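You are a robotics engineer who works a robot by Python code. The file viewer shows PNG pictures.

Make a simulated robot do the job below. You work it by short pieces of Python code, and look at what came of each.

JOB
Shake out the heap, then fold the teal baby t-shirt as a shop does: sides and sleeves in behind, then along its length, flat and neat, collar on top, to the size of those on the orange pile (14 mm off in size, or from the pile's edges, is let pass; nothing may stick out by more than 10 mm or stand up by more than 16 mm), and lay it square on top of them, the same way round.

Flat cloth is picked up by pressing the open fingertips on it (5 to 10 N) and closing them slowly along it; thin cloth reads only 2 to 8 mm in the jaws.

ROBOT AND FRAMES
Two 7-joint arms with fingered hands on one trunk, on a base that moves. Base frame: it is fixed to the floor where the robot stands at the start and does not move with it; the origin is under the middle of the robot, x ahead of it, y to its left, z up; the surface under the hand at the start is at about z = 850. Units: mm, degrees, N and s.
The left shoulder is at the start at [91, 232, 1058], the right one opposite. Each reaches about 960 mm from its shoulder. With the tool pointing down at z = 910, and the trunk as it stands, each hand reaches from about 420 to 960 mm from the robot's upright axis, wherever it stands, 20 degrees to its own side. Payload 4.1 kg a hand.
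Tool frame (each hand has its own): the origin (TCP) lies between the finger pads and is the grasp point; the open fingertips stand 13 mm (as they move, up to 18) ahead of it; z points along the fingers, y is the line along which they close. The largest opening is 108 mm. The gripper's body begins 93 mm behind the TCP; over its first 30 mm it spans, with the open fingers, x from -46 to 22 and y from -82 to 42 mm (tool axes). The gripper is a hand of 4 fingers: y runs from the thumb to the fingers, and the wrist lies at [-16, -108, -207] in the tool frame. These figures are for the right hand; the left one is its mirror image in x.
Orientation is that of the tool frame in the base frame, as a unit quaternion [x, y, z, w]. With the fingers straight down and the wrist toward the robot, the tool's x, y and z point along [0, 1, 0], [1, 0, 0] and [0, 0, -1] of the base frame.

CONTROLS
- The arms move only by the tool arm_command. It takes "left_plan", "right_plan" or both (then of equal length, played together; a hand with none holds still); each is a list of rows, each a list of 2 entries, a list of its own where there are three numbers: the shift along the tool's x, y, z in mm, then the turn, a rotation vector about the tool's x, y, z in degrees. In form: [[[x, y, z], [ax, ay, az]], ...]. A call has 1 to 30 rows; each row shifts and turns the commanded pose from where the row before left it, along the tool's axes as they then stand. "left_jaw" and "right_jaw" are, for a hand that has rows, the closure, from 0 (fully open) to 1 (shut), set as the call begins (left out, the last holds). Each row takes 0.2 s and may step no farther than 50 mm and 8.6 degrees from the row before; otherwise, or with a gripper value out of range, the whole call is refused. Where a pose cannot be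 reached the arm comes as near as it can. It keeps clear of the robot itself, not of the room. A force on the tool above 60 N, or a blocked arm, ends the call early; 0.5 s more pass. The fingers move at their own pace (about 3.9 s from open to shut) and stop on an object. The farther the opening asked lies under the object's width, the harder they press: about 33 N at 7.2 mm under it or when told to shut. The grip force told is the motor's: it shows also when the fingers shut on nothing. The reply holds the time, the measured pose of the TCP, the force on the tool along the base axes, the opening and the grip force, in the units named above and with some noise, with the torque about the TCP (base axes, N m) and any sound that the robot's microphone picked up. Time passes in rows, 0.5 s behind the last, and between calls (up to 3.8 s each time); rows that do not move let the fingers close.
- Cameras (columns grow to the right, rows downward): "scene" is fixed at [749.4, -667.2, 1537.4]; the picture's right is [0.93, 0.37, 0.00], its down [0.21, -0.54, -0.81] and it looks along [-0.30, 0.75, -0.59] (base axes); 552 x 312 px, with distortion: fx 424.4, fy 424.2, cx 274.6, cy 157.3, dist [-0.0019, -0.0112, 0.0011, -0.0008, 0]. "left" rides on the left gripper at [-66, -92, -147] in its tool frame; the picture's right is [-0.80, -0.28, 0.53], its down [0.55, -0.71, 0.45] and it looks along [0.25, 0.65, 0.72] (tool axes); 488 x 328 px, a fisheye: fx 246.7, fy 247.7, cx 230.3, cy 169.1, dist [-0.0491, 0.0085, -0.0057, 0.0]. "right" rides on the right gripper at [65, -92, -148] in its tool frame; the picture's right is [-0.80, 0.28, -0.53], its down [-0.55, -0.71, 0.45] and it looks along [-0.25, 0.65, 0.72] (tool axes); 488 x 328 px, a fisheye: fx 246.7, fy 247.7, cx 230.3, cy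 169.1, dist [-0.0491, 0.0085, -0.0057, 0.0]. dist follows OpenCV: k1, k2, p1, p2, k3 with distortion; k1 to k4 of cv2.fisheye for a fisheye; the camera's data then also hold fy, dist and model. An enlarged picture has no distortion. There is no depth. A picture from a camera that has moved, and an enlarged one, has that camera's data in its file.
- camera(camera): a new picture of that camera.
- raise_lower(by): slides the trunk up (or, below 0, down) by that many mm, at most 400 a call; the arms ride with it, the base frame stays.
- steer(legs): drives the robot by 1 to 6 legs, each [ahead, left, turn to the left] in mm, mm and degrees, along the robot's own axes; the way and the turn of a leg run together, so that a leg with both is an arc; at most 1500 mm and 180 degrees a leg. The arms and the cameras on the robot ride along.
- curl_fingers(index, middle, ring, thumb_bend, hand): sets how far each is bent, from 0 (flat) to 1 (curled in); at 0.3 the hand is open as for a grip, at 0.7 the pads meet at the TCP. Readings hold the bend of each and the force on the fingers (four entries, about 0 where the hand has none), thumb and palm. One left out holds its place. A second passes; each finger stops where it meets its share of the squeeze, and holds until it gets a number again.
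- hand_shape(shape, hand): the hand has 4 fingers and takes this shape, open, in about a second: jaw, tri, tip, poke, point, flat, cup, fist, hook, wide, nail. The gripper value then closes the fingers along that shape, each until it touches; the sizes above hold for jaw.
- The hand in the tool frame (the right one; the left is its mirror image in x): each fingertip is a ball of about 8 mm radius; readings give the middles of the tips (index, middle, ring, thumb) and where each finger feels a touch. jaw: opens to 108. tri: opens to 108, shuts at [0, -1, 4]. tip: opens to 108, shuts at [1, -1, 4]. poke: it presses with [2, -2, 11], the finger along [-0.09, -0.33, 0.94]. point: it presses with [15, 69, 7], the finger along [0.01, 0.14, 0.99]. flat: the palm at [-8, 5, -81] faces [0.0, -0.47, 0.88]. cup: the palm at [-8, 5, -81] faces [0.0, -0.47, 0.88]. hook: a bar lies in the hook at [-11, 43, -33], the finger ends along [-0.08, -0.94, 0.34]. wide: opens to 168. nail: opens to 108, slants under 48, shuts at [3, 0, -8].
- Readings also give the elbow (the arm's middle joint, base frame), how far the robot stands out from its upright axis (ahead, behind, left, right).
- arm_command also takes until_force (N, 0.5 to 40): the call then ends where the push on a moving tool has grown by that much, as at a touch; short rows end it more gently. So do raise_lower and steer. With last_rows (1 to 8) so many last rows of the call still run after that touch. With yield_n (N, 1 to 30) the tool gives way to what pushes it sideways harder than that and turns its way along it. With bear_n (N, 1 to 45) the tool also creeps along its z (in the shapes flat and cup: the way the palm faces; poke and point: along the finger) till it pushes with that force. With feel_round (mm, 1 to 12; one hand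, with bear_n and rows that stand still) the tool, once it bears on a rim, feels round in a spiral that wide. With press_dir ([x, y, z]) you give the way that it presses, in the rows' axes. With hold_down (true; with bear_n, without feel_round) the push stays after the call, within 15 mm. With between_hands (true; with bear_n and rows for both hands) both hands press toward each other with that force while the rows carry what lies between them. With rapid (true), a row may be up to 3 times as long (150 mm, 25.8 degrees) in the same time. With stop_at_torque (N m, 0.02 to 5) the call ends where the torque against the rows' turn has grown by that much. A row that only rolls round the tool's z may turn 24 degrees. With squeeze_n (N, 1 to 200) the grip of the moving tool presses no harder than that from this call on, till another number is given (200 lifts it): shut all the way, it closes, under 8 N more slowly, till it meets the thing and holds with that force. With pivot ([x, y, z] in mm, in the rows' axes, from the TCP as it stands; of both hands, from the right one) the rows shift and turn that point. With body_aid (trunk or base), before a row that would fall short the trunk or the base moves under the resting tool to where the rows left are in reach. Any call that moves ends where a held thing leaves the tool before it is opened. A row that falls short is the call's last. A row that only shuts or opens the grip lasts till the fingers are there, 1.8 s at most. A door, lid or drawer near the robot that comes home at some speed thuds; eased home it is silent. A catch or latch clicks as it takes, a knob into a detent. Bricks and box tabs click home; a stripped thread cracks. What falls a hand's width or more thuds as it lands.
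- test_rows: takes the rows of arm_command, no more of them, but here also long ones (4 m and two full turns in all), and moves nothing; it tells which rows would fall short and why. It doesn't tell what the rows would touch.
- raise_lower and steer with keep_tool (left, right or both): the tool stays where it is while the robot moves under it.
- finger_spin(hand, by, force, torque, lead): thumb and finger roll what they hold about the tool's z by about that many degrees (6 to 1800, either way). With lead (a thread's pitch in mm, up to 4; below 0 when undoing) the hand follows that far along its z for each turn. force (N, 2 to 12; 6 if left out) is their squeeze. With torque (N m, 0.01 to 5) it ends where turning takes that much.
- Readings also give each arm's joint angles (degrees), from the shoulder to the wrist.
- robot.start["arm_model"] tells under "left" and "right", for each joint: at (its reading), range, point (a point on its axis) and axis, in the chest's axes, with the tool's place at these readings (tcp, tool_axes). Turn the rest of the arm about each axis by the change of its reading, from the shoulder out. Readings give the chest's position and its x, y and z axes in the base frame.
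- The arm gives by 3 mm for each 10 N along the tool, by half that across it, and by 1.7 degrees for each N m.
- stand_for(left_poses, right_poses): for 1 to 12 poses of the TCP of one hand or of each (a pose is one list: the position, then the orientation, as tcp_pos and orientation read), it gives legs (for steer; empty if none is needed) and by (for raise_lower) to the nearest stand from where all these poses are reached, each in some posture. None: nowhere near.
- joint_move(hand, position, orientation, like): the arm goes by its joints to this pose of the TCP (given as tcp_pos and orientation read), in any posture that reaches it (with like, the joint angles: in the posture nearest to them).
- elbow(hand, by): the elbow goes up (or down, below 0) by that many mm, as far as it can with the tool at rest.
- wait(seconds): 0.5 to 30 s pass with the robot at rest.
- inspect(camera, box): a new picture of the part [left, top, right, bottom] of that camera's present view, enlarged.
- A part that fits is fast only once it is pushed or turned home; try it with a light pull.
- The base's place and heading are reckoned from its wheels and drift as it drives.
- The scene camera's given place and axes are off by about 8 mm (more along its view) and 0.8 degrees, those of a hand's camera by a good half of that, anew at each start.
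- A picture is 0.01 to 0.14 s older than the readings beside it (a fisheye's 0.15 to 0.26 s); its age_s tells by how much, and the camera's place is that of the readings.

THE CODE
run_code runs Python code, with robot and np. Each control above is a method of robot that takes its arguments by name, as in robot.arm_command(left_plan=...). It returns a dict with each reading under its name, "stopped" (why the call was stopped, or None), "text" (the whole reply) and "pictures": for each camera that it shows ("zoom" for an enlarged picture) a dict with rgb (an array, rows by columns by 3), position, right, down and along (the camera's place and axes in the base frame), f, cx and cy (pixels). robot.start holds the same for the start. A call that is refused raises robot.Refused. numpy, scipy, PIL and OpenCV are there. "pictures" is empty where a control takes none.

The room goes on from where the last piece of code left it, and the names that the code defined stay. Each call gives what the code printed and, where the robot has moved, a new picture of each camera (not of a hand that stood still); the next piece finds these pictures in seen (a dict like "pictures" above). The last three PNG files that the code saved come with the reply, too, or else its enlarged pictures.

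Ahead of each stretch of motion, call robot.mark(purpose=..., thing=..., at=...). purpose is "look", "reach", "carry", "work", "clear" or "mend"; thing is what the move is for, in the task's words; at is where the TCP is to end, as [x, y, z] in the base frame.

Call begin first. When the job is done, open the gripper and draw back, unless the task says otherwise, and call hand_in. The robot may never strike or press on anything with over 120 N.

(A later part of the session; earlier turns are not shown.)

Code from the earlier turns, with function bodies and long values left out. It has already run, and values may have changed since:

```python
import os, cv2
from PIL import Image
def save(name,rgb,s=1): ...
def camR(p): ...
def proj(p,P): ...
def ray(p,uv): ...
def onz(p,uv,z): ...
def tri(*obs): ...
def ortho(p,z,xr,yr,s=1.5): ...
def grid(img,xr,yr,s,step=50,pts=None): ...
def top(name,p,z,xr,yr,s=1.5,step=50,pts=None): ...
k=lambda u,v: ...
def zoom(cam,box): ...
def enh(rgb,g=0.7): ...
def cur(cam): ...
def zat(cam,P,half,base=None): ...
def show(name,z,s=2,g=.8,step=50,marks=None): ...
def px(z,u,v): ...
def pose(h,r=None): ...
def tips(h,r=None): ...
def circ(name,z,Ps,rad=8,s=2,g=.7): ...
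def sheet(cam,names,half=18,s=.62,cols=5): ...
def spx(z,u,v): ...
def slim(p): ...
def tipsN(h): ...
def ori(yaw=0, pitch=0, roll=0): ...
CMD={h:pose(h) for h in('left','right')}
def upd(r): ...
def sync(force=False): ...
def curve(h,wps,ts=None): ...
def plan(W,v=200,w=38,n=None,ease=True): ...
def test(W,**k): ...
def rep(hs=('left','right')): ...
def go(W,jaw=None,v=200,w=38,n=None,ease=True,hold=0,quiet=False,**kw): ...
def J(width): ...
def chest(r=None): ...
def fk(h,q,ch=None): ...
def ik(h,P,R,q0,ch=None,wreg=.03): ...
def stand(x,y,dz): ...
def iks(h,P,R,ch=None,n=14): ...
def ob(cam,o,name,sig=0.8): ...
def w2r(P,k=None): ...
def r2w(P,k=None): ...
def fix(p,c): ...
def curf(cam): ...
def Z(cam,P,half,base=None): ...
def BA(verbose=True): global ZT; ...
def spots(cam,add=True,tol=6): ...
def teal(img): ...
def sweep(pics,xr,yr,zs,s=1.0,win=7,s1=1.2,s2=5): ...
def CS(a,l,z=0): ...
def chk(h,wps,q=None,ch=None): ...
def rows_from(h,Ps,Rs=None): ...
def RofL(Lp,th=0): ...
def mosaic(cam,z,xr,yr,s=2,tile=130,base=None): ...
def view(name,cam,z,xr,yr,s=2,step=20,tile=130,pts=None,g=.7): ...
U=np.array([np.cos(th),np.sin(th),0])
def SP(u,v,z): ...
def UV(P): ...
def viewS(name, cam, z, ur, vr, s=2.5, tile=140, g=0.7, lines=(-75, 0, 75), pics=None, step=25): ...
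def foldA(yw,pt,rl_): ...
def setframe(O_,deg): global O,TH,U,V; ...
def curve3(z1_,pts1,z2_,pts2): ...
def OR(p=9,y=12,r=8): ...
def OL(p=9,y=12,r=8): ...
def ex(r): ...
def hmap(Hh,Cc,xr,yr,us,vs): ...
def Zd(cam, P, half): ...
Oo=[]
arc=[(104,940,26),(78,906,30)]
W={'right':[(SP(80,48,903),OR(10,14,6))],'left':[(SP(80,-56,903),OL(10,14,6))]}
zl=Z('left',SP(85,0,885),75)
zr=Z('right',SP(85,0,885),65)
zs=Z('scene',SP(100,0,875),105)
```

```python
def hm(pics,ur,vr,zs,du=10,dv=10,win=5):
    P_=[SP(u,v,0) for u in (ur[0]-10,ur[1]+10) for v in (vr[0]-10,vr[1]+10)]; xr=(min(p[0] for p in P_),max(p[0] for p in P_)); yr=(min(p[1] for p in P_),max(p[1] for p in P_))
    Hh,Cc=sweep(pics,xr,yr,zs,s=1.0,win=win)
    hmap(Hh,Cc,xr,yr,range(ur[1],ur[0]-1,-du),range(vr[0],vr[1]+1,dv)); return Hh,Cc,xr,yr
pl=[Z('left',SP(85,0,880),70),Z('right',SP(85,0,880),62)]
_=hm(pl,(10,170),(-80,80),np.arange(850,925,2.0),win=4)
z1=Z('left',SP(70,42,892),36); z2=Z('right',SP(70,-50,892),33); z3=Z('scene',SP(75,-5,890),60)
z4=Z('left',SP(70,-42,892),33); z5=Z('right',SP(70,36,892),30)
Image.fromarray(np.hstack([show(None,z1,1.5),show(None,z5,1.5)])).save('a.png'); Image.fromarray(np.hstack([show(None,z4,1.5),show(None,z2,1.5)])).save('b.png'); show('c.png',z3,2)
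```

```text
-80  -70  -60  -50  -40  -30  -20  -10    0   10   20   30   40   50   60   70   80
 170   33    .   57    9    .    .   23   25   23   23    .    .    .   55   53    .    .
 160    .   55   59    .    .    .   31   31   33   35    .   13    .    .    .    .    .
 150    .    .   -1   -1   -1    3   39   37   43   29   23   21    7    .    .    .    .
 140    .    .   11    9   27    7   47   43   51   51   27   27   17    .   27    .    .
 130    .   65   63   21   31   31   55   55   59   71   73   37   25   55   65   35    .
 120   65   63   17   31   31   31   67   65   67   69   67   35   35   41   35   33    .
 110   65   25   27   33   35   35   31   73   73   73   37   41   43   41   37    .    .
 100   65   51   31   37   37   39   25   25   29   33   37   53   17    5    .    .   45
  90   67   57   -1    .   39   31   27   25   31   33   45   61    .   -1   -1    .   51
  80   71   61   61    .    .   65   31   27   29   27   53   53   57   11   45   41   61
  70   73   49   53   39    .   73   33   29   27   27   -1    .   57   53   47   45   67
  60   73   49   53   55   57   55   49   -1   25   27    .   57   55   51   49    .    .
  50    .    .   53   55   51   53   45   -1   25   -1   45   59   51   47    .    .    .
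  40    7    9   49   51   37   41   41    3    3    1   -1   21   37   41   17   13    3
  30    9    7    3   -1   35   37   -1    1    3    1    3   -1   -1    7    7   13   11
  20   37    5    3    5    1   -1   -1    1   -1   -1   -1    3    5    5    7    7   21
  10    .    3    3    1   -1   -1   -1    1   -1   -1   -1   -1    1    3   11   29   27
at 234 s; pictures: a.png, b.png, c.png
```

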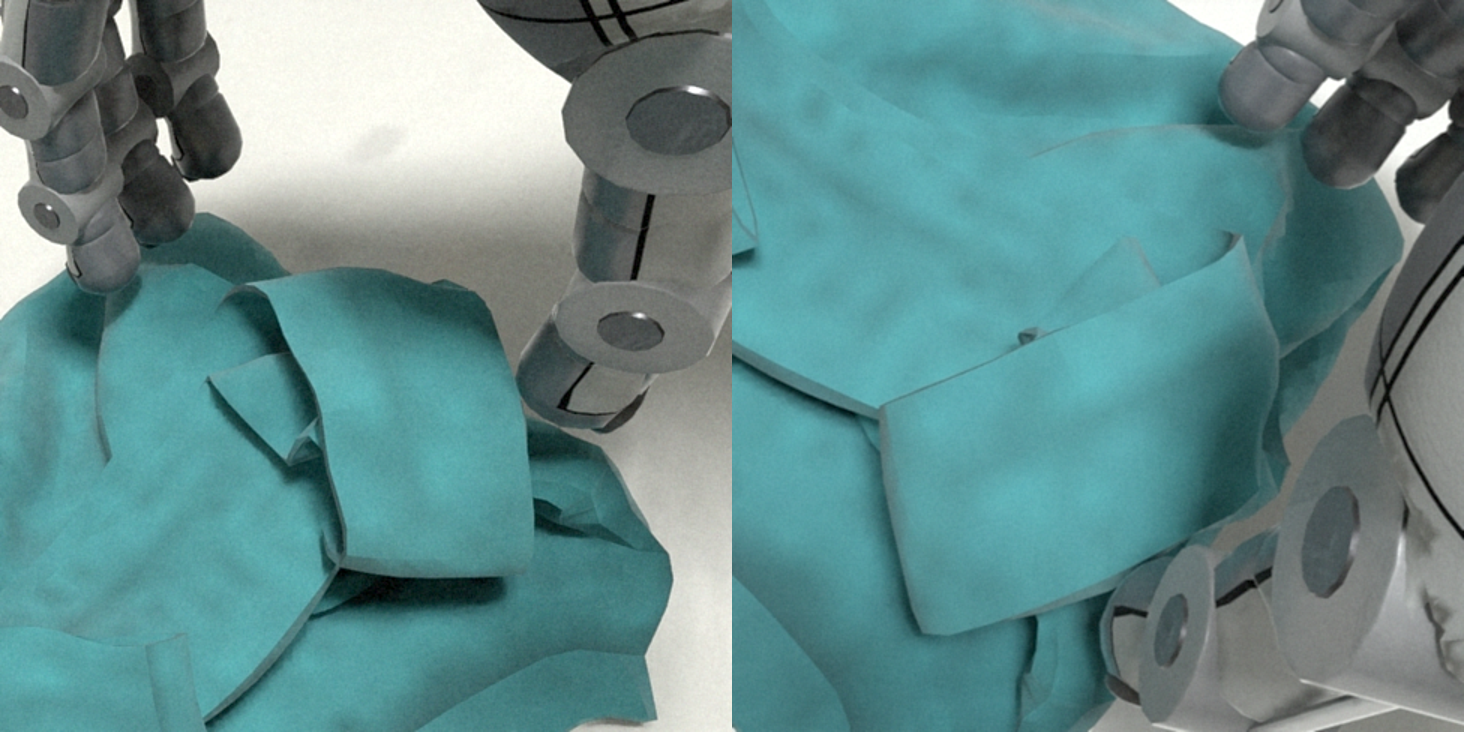

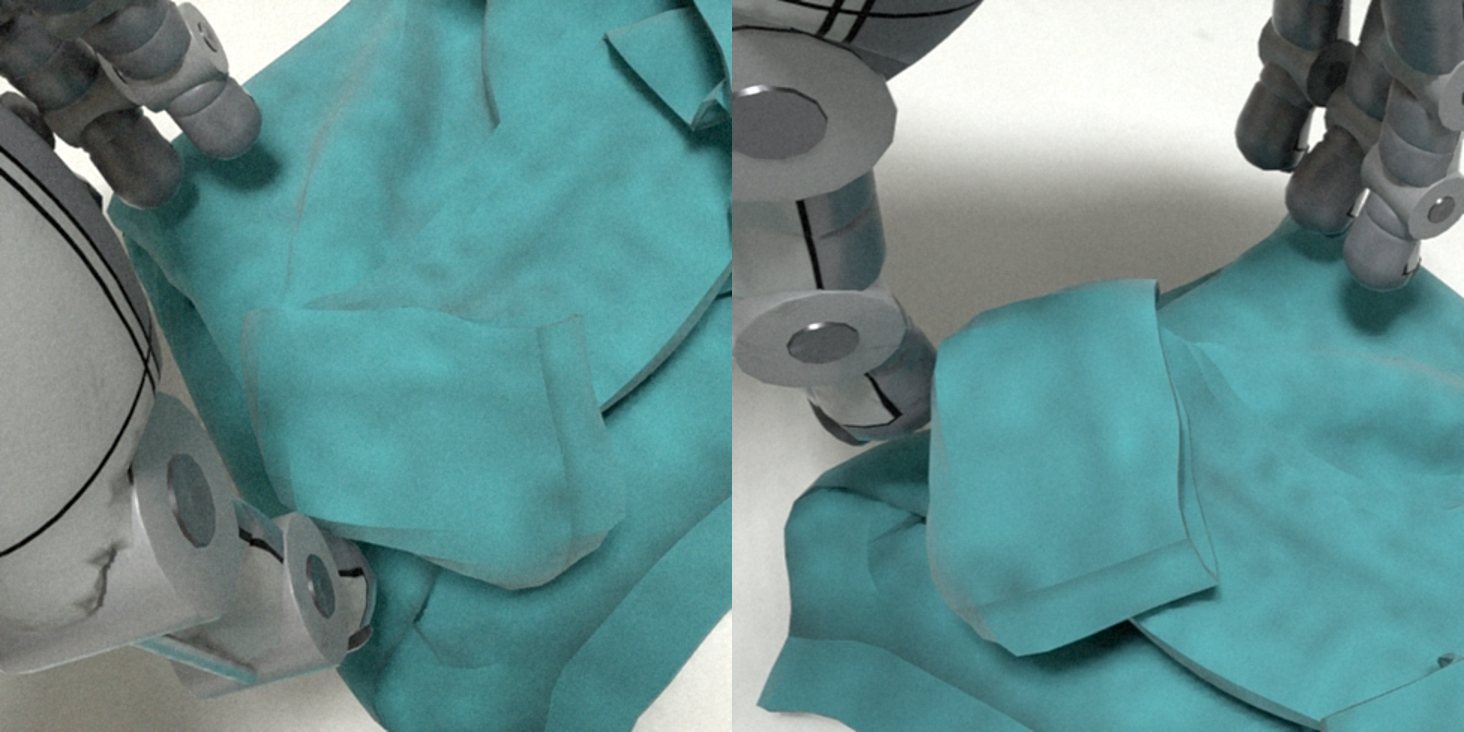

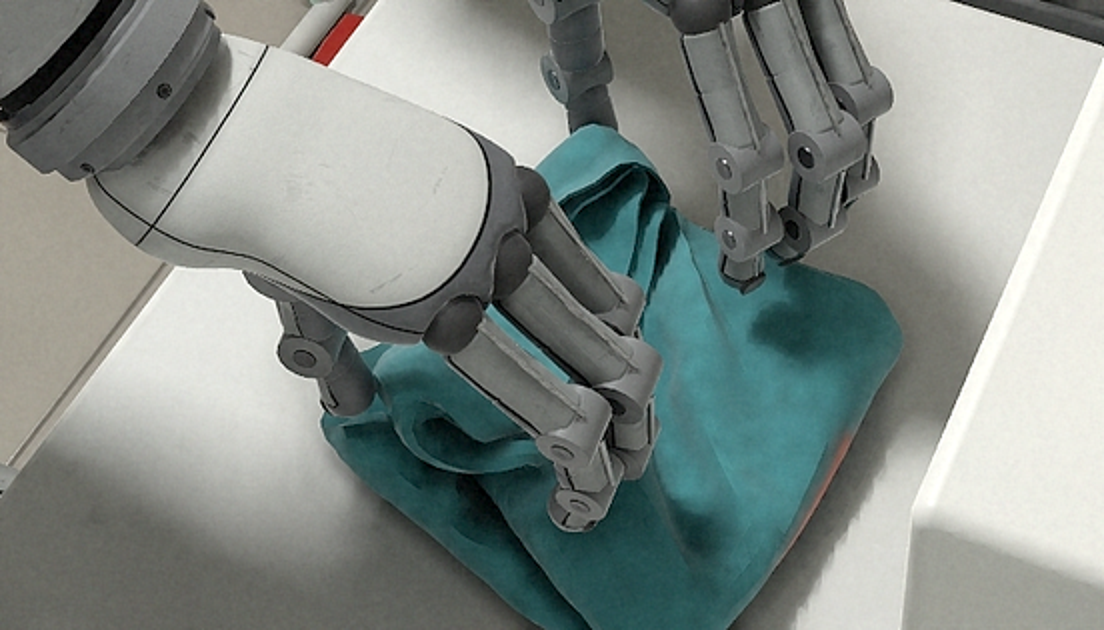

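```python
Oo=[]
for cam in ('left','right','scene'):
    viewS('v1.png',cam,882,(0,190),(-95,85),s=3.6,tile=70,step=20,g=.6); Oo.append(np.array(Image.open('v1.png')))
def contrast(a):
    g=np.log(a[...,1].astype(np.float32)+8); f=g-cv2.GaussianBlur(g,(0,0),14); return np.clip(128+f*700,0,255).astype(np.uint8)
Image.fromarray(np.hstack(Oo[:2])).save('a.png'); Image.fromarray(Oo[2]).save('b.png'); Image.fromarray(np.hstack([contrast(o) for o in Oo[:2]])).save('c.png')
```

```text
at 234 s; pictures: a.png, b.png, c.png
```

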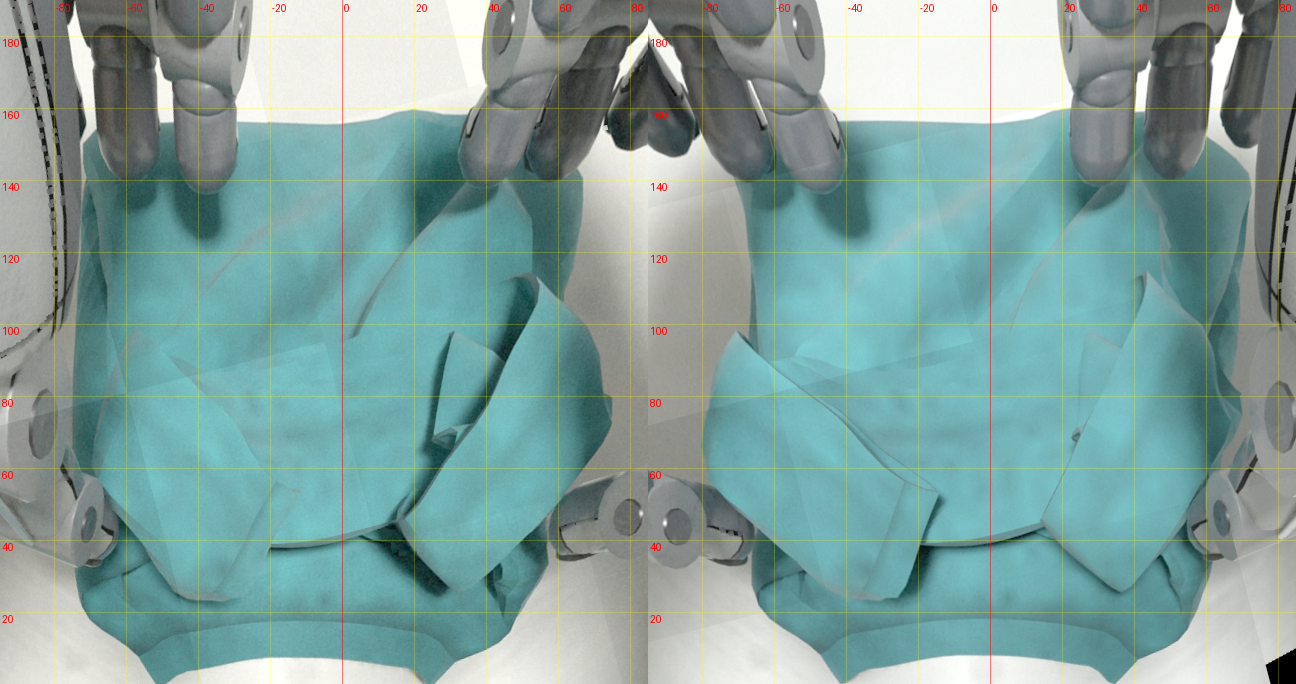

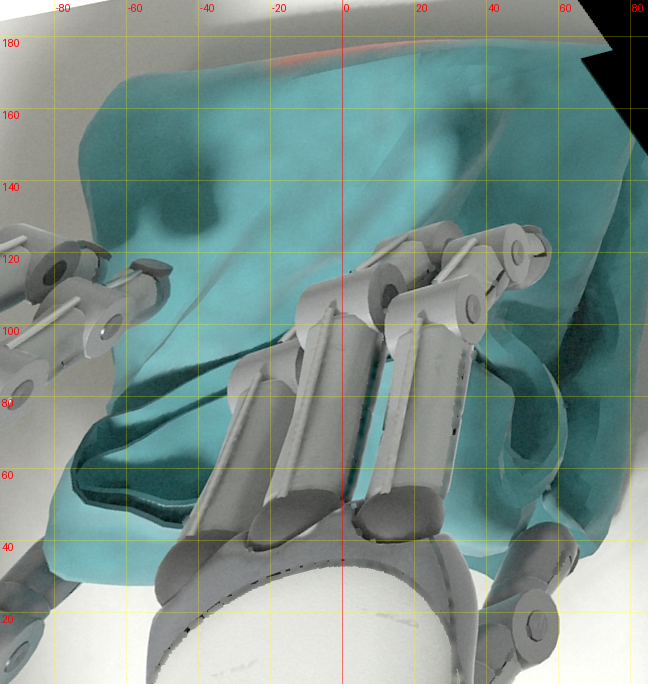

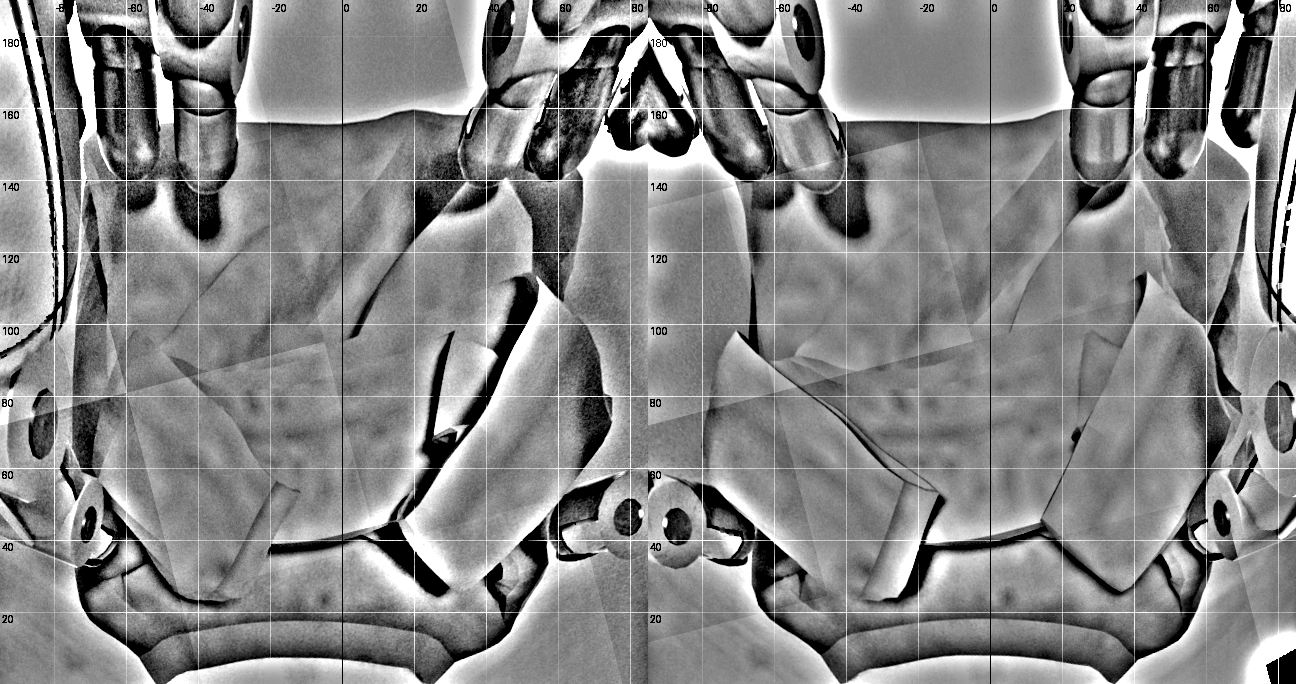

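```python
sync(True)
def tipsT(h):
    p,R=pose(h); return R.inv().apply(tips(h)-p)
def at_tip(h,k,P,R): return np.array(P)-R.apply(tipsT(h)[k])
Ra,La=OR(-8,18,7),OL(-8,18,7)
W={'right':[(at_tip('right',1,SP(119,33,889),Ra),Ra),(at_tip('right',1,SP(94,34,888),Ra),Ra)],
   'left':[(at_tip('left',1,SP(114,-45,886),La),La),(at_tip('left',1,SP(88,-45,885),La),La)]}
print([UV(w[0]) for h in W for w in W[h]])
robot.mark(purpose='mend',thing='teal baby t-shirt',at=W['right'][-1][0].tolist())
r=go({h:W[h][:1] for h in W},n=4,quiet=True)
r=go({h:W[h][1:] for h in W},n=4)
for h in ('left','right'): print(h,[UV(t) for t in tips(h)])
def three(P,hl=75,hr=65,hs=105):
    global zl,zr,zs
    zl=Z('left',P,hl); zr=Z('right',P,hr); zs=Z('scene',P,hs)
    Image.fromarray(np.hstack([show(None,zl,1.5),show(None,zr,1.5)])).save('a.png'); show('b.png',zs,2); zl['s']=zr['s']=1.5
three(SP(75,-5,885),65,60,90)
```

```text
[(76.6, 38.4, 900.7), (51.6, 39.4, 899.7), (71.1, -50.0, 896.4), (45.1, -50.0, 895.4)]
["left joints allow a turn about the tool's z of: [210.0, -40.0]", "right joints allow a turn about the tool's z of: [60.0, -230.0]"]
t 236.1 err {'right': 0.4, 'left': 0.8}
right [ 498.9 -196.2  899.5] F [0.4, -1.4, 0.5] w 71.1 g 0.0 ff [0.1, 0.1, 0.1, 0.0, 0.0, 0.0] elb [337.0, -542.0, 971.0] q [45, 34, -53, 131, 34, -103, 79]
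left [ 515.5 -108.1  894.7] F [1.2, -0.7, -0.2] w 71.1 g 0.2 ff [0.1, 0.0, 0.1, 0.0, 0.1, 0.0] elb [381.0, 294.0, 1186.0] q [78, 53, -89, 126, 52, -54, 71]
["left joints allow a turn about the tool's z of: [220.0, -40.0]", "right joints allow a turn about the tool's z of: [60.0, -240.0]"]
left [(82.2, -27.5, 885.6), (88.2, -45.1, 884.3), (94.4, -62.7, 885.5), (6.2, -68.9, 896.4)]
right [(88.3, 17.0, 889.4), (93.8, 33.6, 888.0), (100.1, 51.8, 891.0), (12.0, 57.5, 900.9)]
at 236 s; pictures: scene, right, left, a.png, b.png
```

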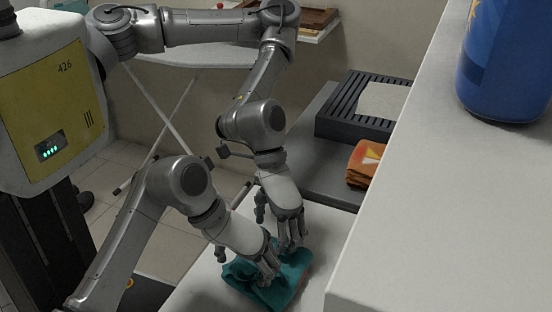

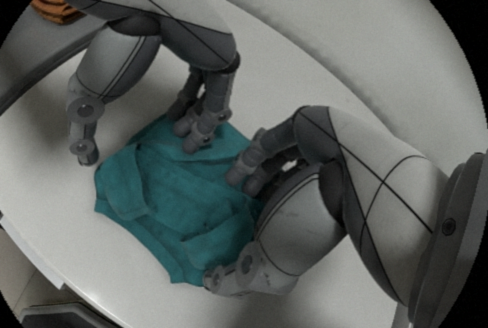

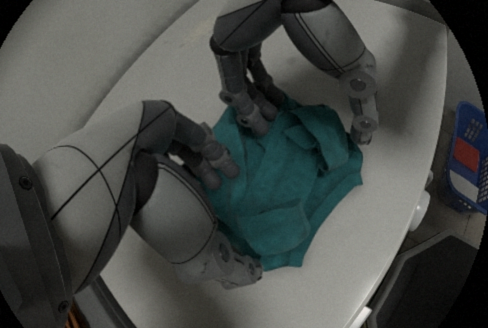

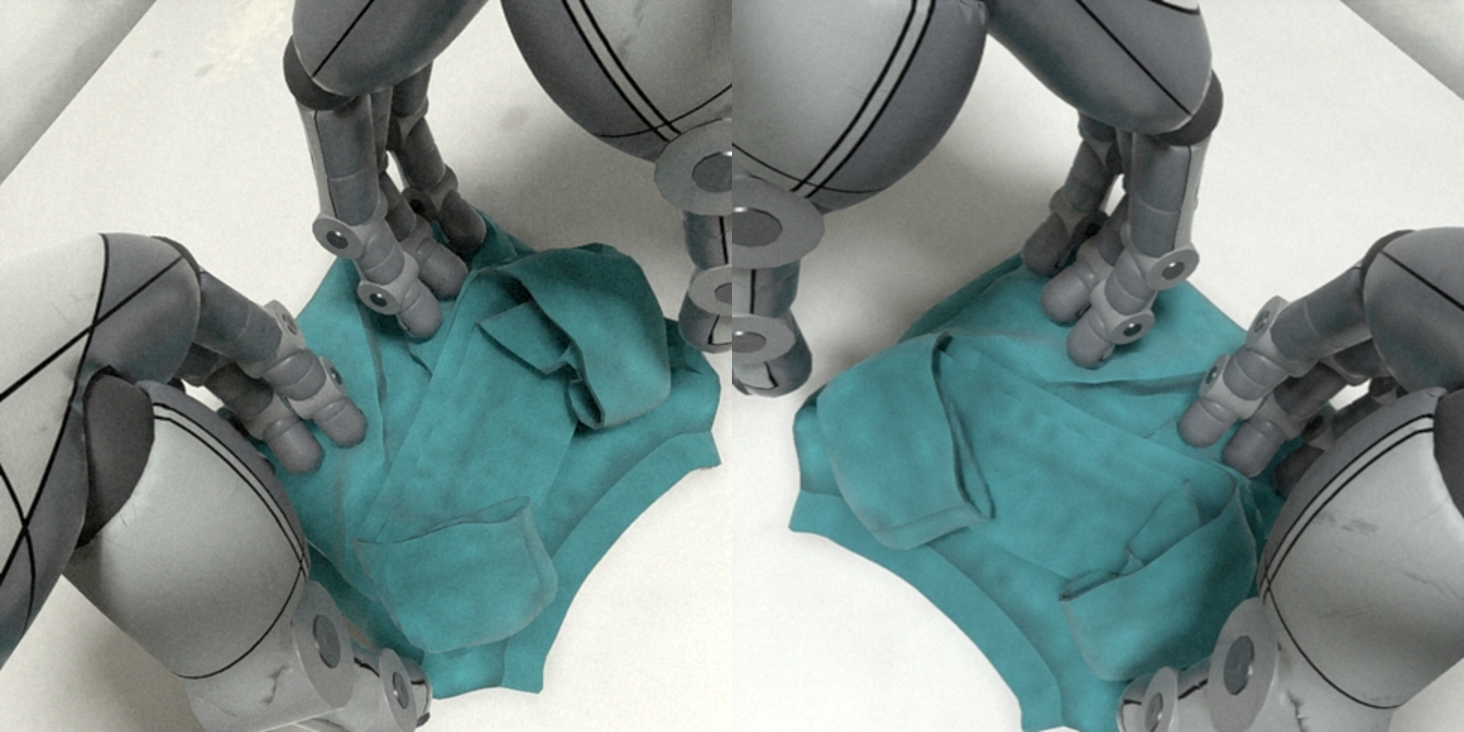

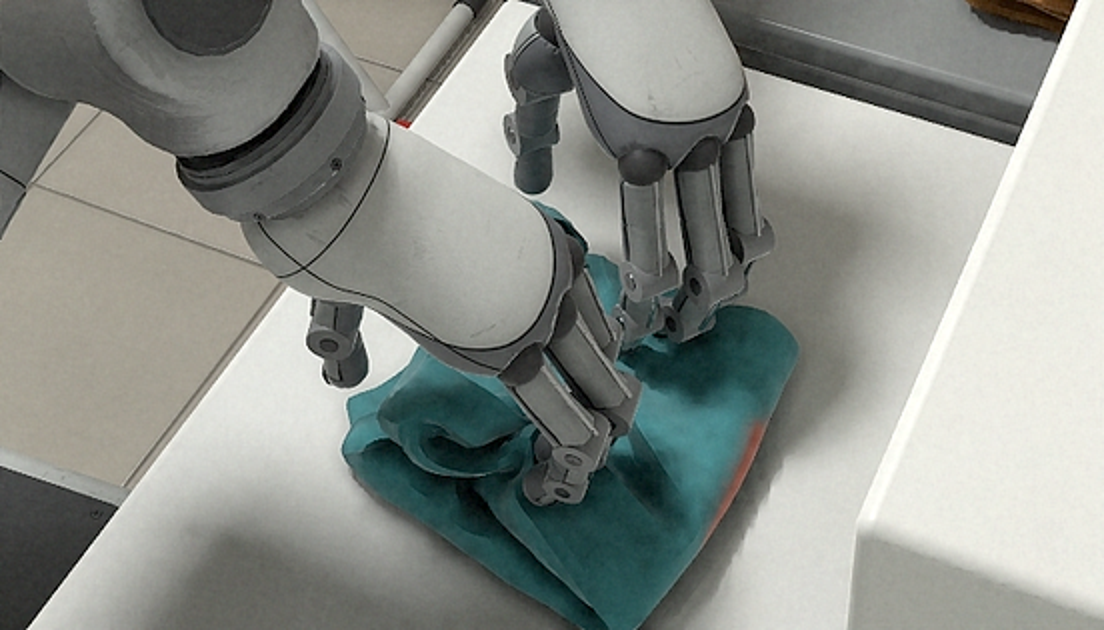

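```python
Oo=[]
for cam in ('left','right','scene'):
    viewS('v1.png',cam,880,(-30,180),(-95,85),s=3.6,tile=70,step=20,g=.6); Oo.append(np.array(Image.open('v1.png')))
Image.fromarray(np.hstack(Oo[:2])).save('a.png'); Image.fromarray(Oo[2]).save('b.png')
z1=Z('left',SP(68,30,885),30); z2=Z('right',SP(62,-42,885),28)
Image.fromarray(np.hstack([show(None,z1,1.5),show(None,z2,1.5)])).save('c.png')
pl=[Z('left',SP(65,-5,880),70),Z('right',SP(65,-5,880),62)]
_=hm(pl,(-10,150),(-80,80),np.arange(850,915,2.0),win=4)
```

```text
-80  -70  -60  -50  -40  -30  -20  -10    0   10   20   30   40   50   60   70   80
 150    .    .   23   23    .    .    .    .   25    .    .    .   33   29    .    .    .
 140    .    .    .    9   33    .    .    .   35    .    .   43   41   19    .    .   43
 130   59    .   17   21   39    .    .   25   27    .   51    .    .    .    .    .   37
 120    .    .    .    .    .    .    .   33   35   35    .    .    .    .    .    .   45
 110   53    .   61   63    .    .   47   37   41    .    .    .    .    .    .   63   11
 100   31   63   63   59    .    .    .   43   41   25   31   -1   47   35    .   59   11
  90   33   47    .   47   53   55   33   33   23   27   11   15   41   59    .   63   17
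  80   31   39   43   25   27   25   35   33   25   25   27   31    .   -1    .   19   21
  70   27   35   35   35   35   31   35   27   29   29   41   49   51    .    .    .    .
  60   35   21   33   37   39   37   37   31   27   25   37   45   53    .    .    .    .
  50    .   29    .    .   45   33   31   27   25   23   17   51   53   51    .    .    .
  40    .   29   33    .    .   39   35   27   23   21   29   51   51   47   63    .    .
  30    3    .   37    .   57   43   41   41   21   19   25   39   51   43    .    .    .
  20    .    .    3    .   49   45   43   29   -1    1   -1   -1   35   35    .    .   49
  10    .    .    .    .   47   39   27   25   -1   -1   -1   -1    3    7    5   63    .
   0   -1    5    3    3   23   27   23   21   -1   -1   -1   -1    1    3    9   -1    .
 -10   17   43    3    3    5    7    9    3   -1   -1   -1   -1    1    1    .    .   63
at 236 s; pictures: a.png, b.png, c.png
```

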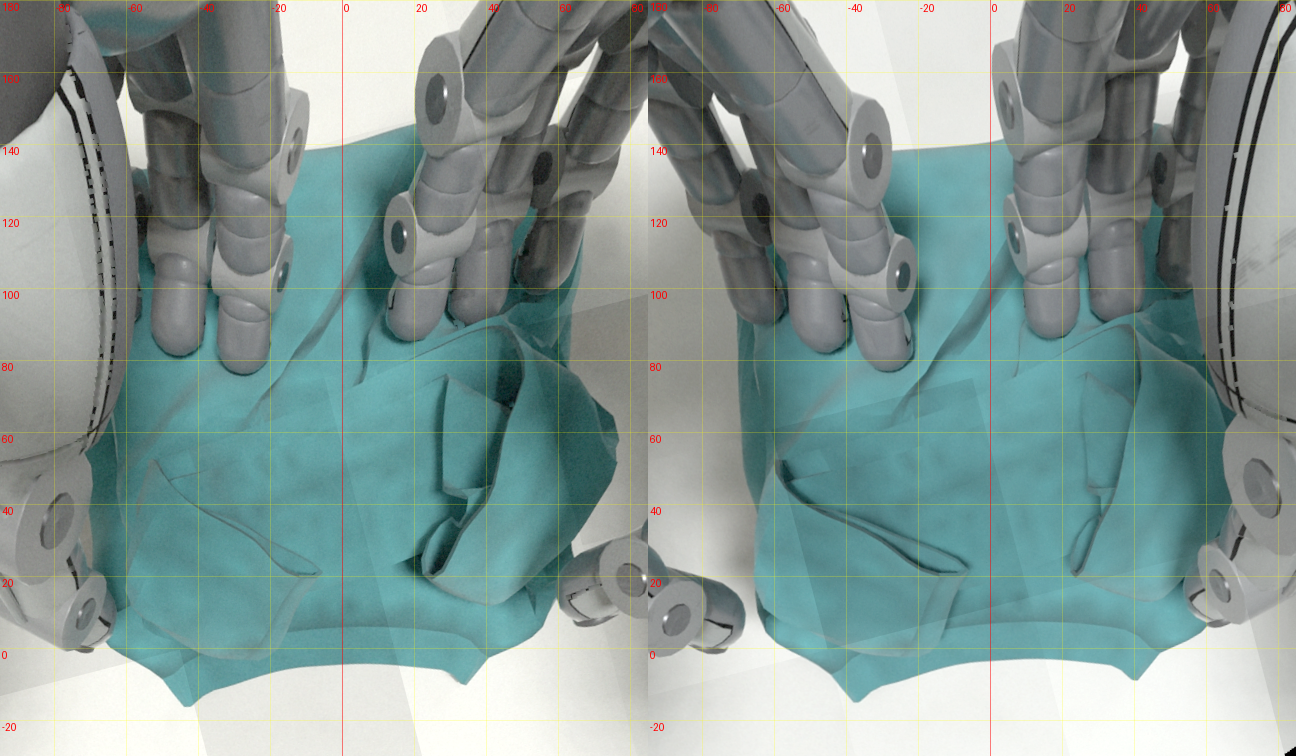

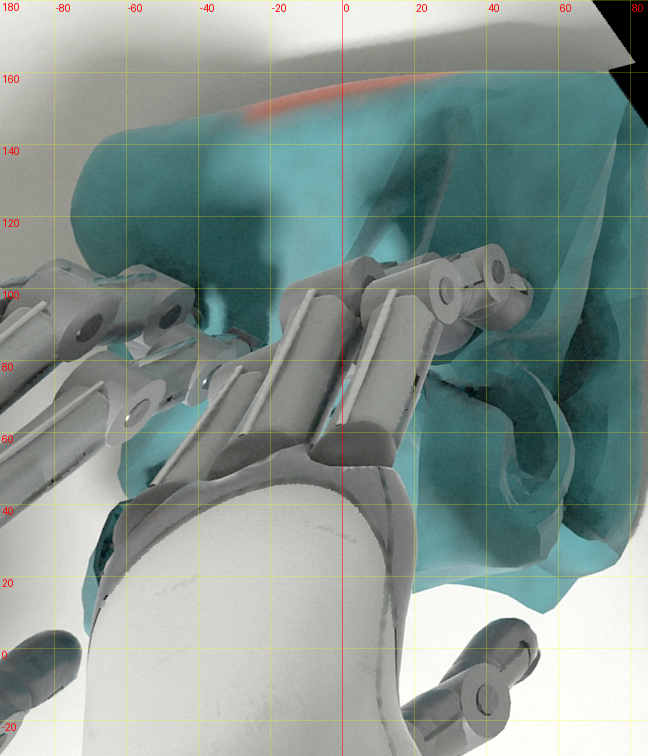

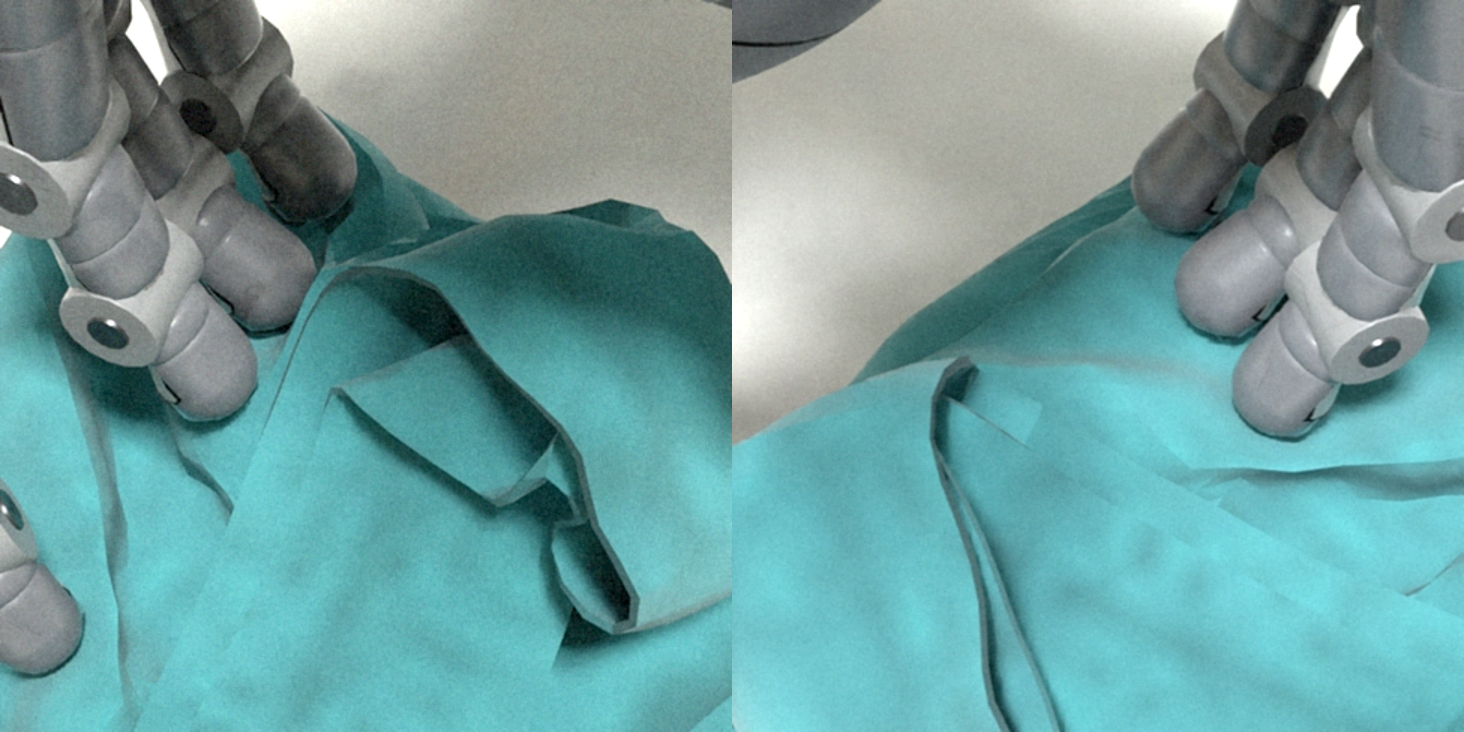

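```python
sync(True)
Ra=OR(-10,16,8)
pL,RL_=CMD['left']
W={'right':[(at_tip('right',0,SP(93,27,892.5),Ra),Ra),(at_tip('right',0,SP(88,38,889),Ra),Ra),(at_tip('right',0,SP(68,38,888.5),Ra),Ra)],
   'left':[(pL+[0,0,-3]+2*U,RL_),(pL+[0,0,-6]+4*U,RL_),(pL+[0,0,-8]+4*U,RL_)]}
robot.mark(purpose='mend',thing='teal baby t-shirt',at=W['right'][-1][0].tolist())
r=go(W,v=40)
for h in ('left','right'): print(h,[UV(t) for t in tips(h)])
three(SP(60,10,888),55,45,70)
```

```text
t 237.9 err {'right': 0.4, 'left': 0.4}
right [ 474.1 -210.2  900.4] F [1.3, -0.9, 0.4] w 71.1 g 0.1 ff [0.1, 0.0, 0.1, 0.0, 0.1, 0.0] elb [326.0, -554.0, 966.0] q [43, 35, -52, 135, 36, -105, 83]
left [ 519.1 -108.8  886.8] F [1.8, 0.6, 0.3] w 71.1 g 0.0 ff [0.1, 0.0, 0.1, 0.1, 0.1, 0.1] elb [382.0, 292.0, 1180.0] q [77, 52, -90, 125, 51, -54, 71]
["left joints allow a turn about the tool's z of: [220.0, -50.0]", "right joints allow a turn about the tool's z of: [70.0, -260.0]"]
left [(85.8, -27.7, 877.6), (91.8, -45.3, 876.3), (98.0, -62.9, 877.5), (9.9, -69.1, 888.6)]
right [(68.2, 38.2, 888.8), (72.9, 55.0, 887.0), (78.6, 73.4, 889.8), (-9.1, 75.7, 903.5)]
at 238 s; pictures: scene, right, left, a.png, b.png
```

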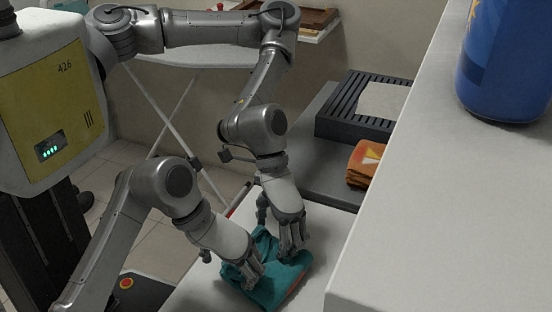

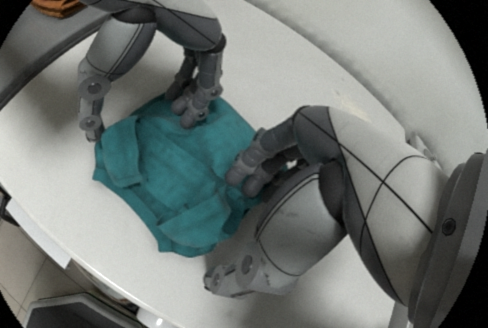

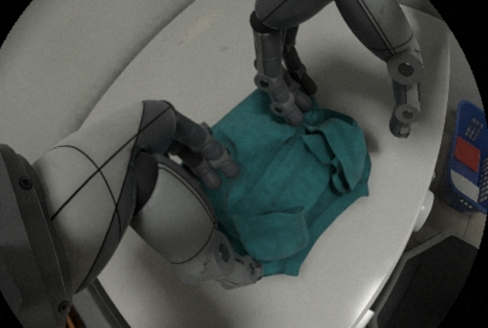

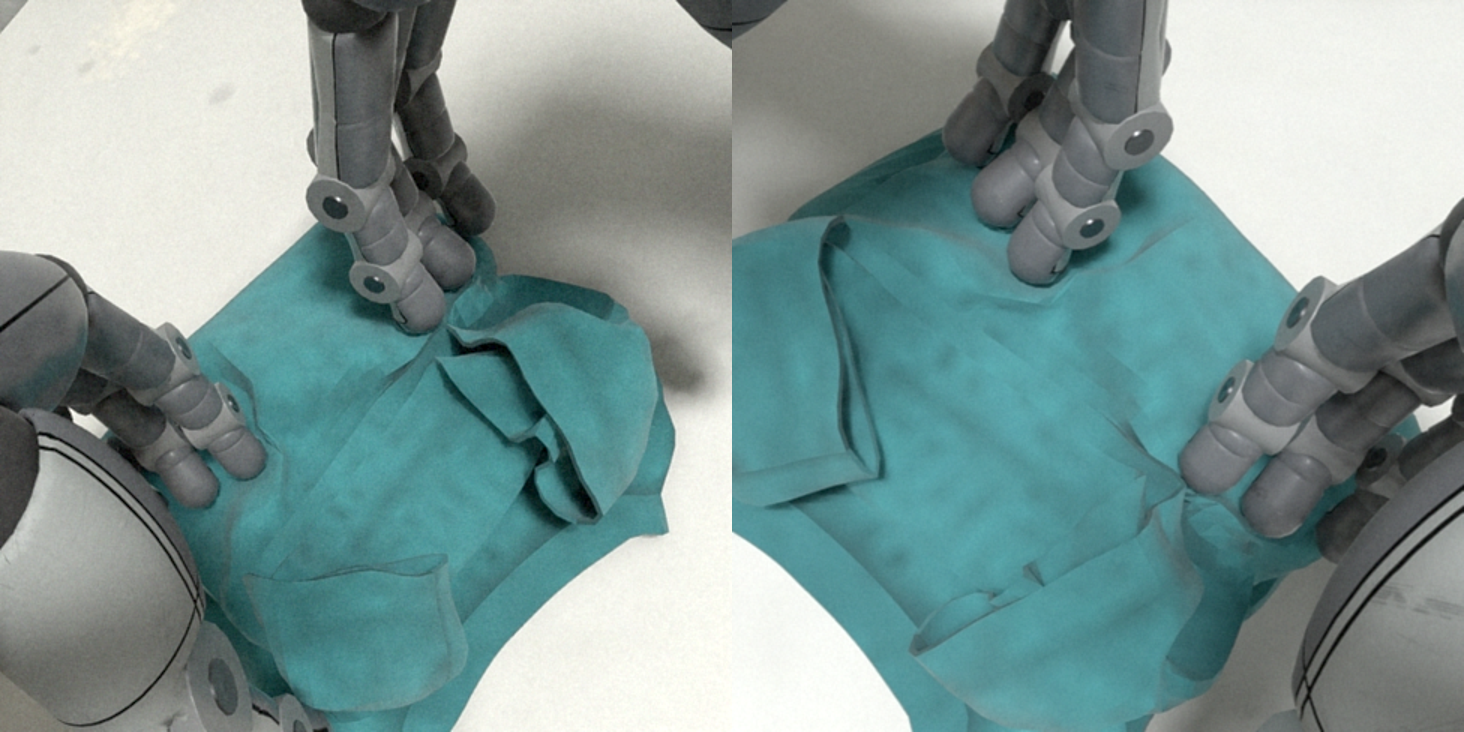

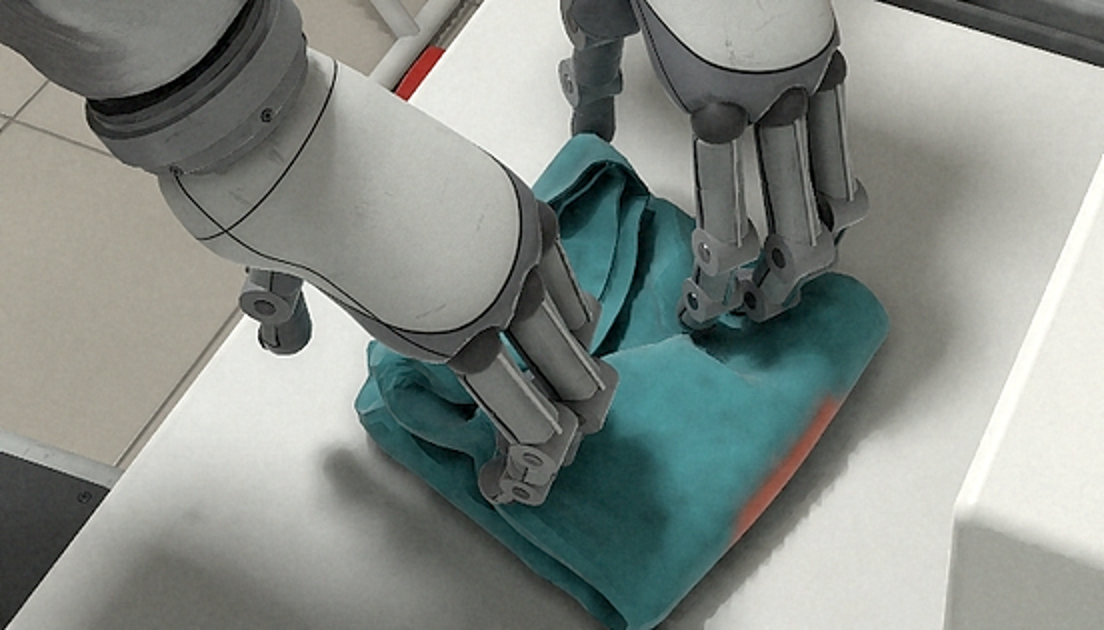

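```python
Oo=[]
for cam in ('left','right','scene'):
    viewS('v1.png',cam,885,(-40,170),(-95,95),s=3.6,tile=70,step=20,g=.6); Oo.append(np.array(Image.open('v1.png')))
Image.fromarray(np.hstack(Oo[:2])).save('a.png'); Image.fromarray(Oo[2]).save('b.png')
z1=Z('left',SP(42,-40,890),26); z2=Z('right',SP(42,-40,890),30); z3=Z('scene',SP(50,-40,890),36)
Image.fromarray(np.hstack([show(None,z1,1.5),show(None,z2,1.5)])).save('c.png')
pl=[Z('left',SP(55,-5,880),70),Z('right',SP(55,-5,880),62)]
_=hm(pl,(-20,140),(-80,80),np.arange(850,915,2.0),win=4)
for c in ('left','right','scene'): print(c,UV(curf(c)['position']))
```

```text
-80  -70  -60  -50  -40  -30  -20  -10    0   10   20   30   40   50   60   70   80
 140    .    .    .   33   63    .    .   61   29   31   31    .    .    5    3    3   59
 130    .    .    .    .   41    .    .    .   39   35   39    .   23    .   27    .    .
 120    .    .    .    .   45    .    .   55   55   39   51    .    .    .    .    .    .
 110   49    .   57   59    .    .    .   63   39   63   35    .    .    .    1    .    .
 100   57   61   63   53    .    .    .   57   39   39   39   41    .   61    1   -1    .
  90   27   39    .   37   37   63   31   27   39   39   41   43    .    .   39    .    .
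  80   29   37   37   21   23   21   31   23   35   39   41   41    .   51   53   55    .
  70   31   37   37   33   25   27   27   21   33   35   37   41   41   45   37   37    .
  60   37   37   35   37   35   29   27   23   27   29   35    3    7   37   33   29    .
  50    5    .    .    .   41   33   31   29   29   29   35    .    7   41   35   33   27
  40    .    .    .    .    .   41   31   27   23   23   39   11    .   47   -1   37   35
  30    .    .    .    .   59   49    .   25   21   19   27    .   51   49   45    .   19
  20    .    .    .    .   51   49   45   23    5   19   29   47   47   47   37    .   17
  10    .    .   49   49   49   45   43   -1    5    7    .   41   41   35   29    .    7
   0   -1   11   13   25   31   25   23   -1    1   -1    .   33   13    3    7    1   -1
 -10    1   11    9    7    3    3   -1   -1   -1    3    5    7    3    1   47   17    .
 -20    1    7    9    7    3    3    3    5    9   13    5    7    3   63    .    .    .
left (-32.0, -33.4, 1054.5)
right (-40.2, 33.5, 1067.5)
scene (410.6, 429.6, 1536.3)
at 238 s; pictures: a.png, b.png, c.png
```

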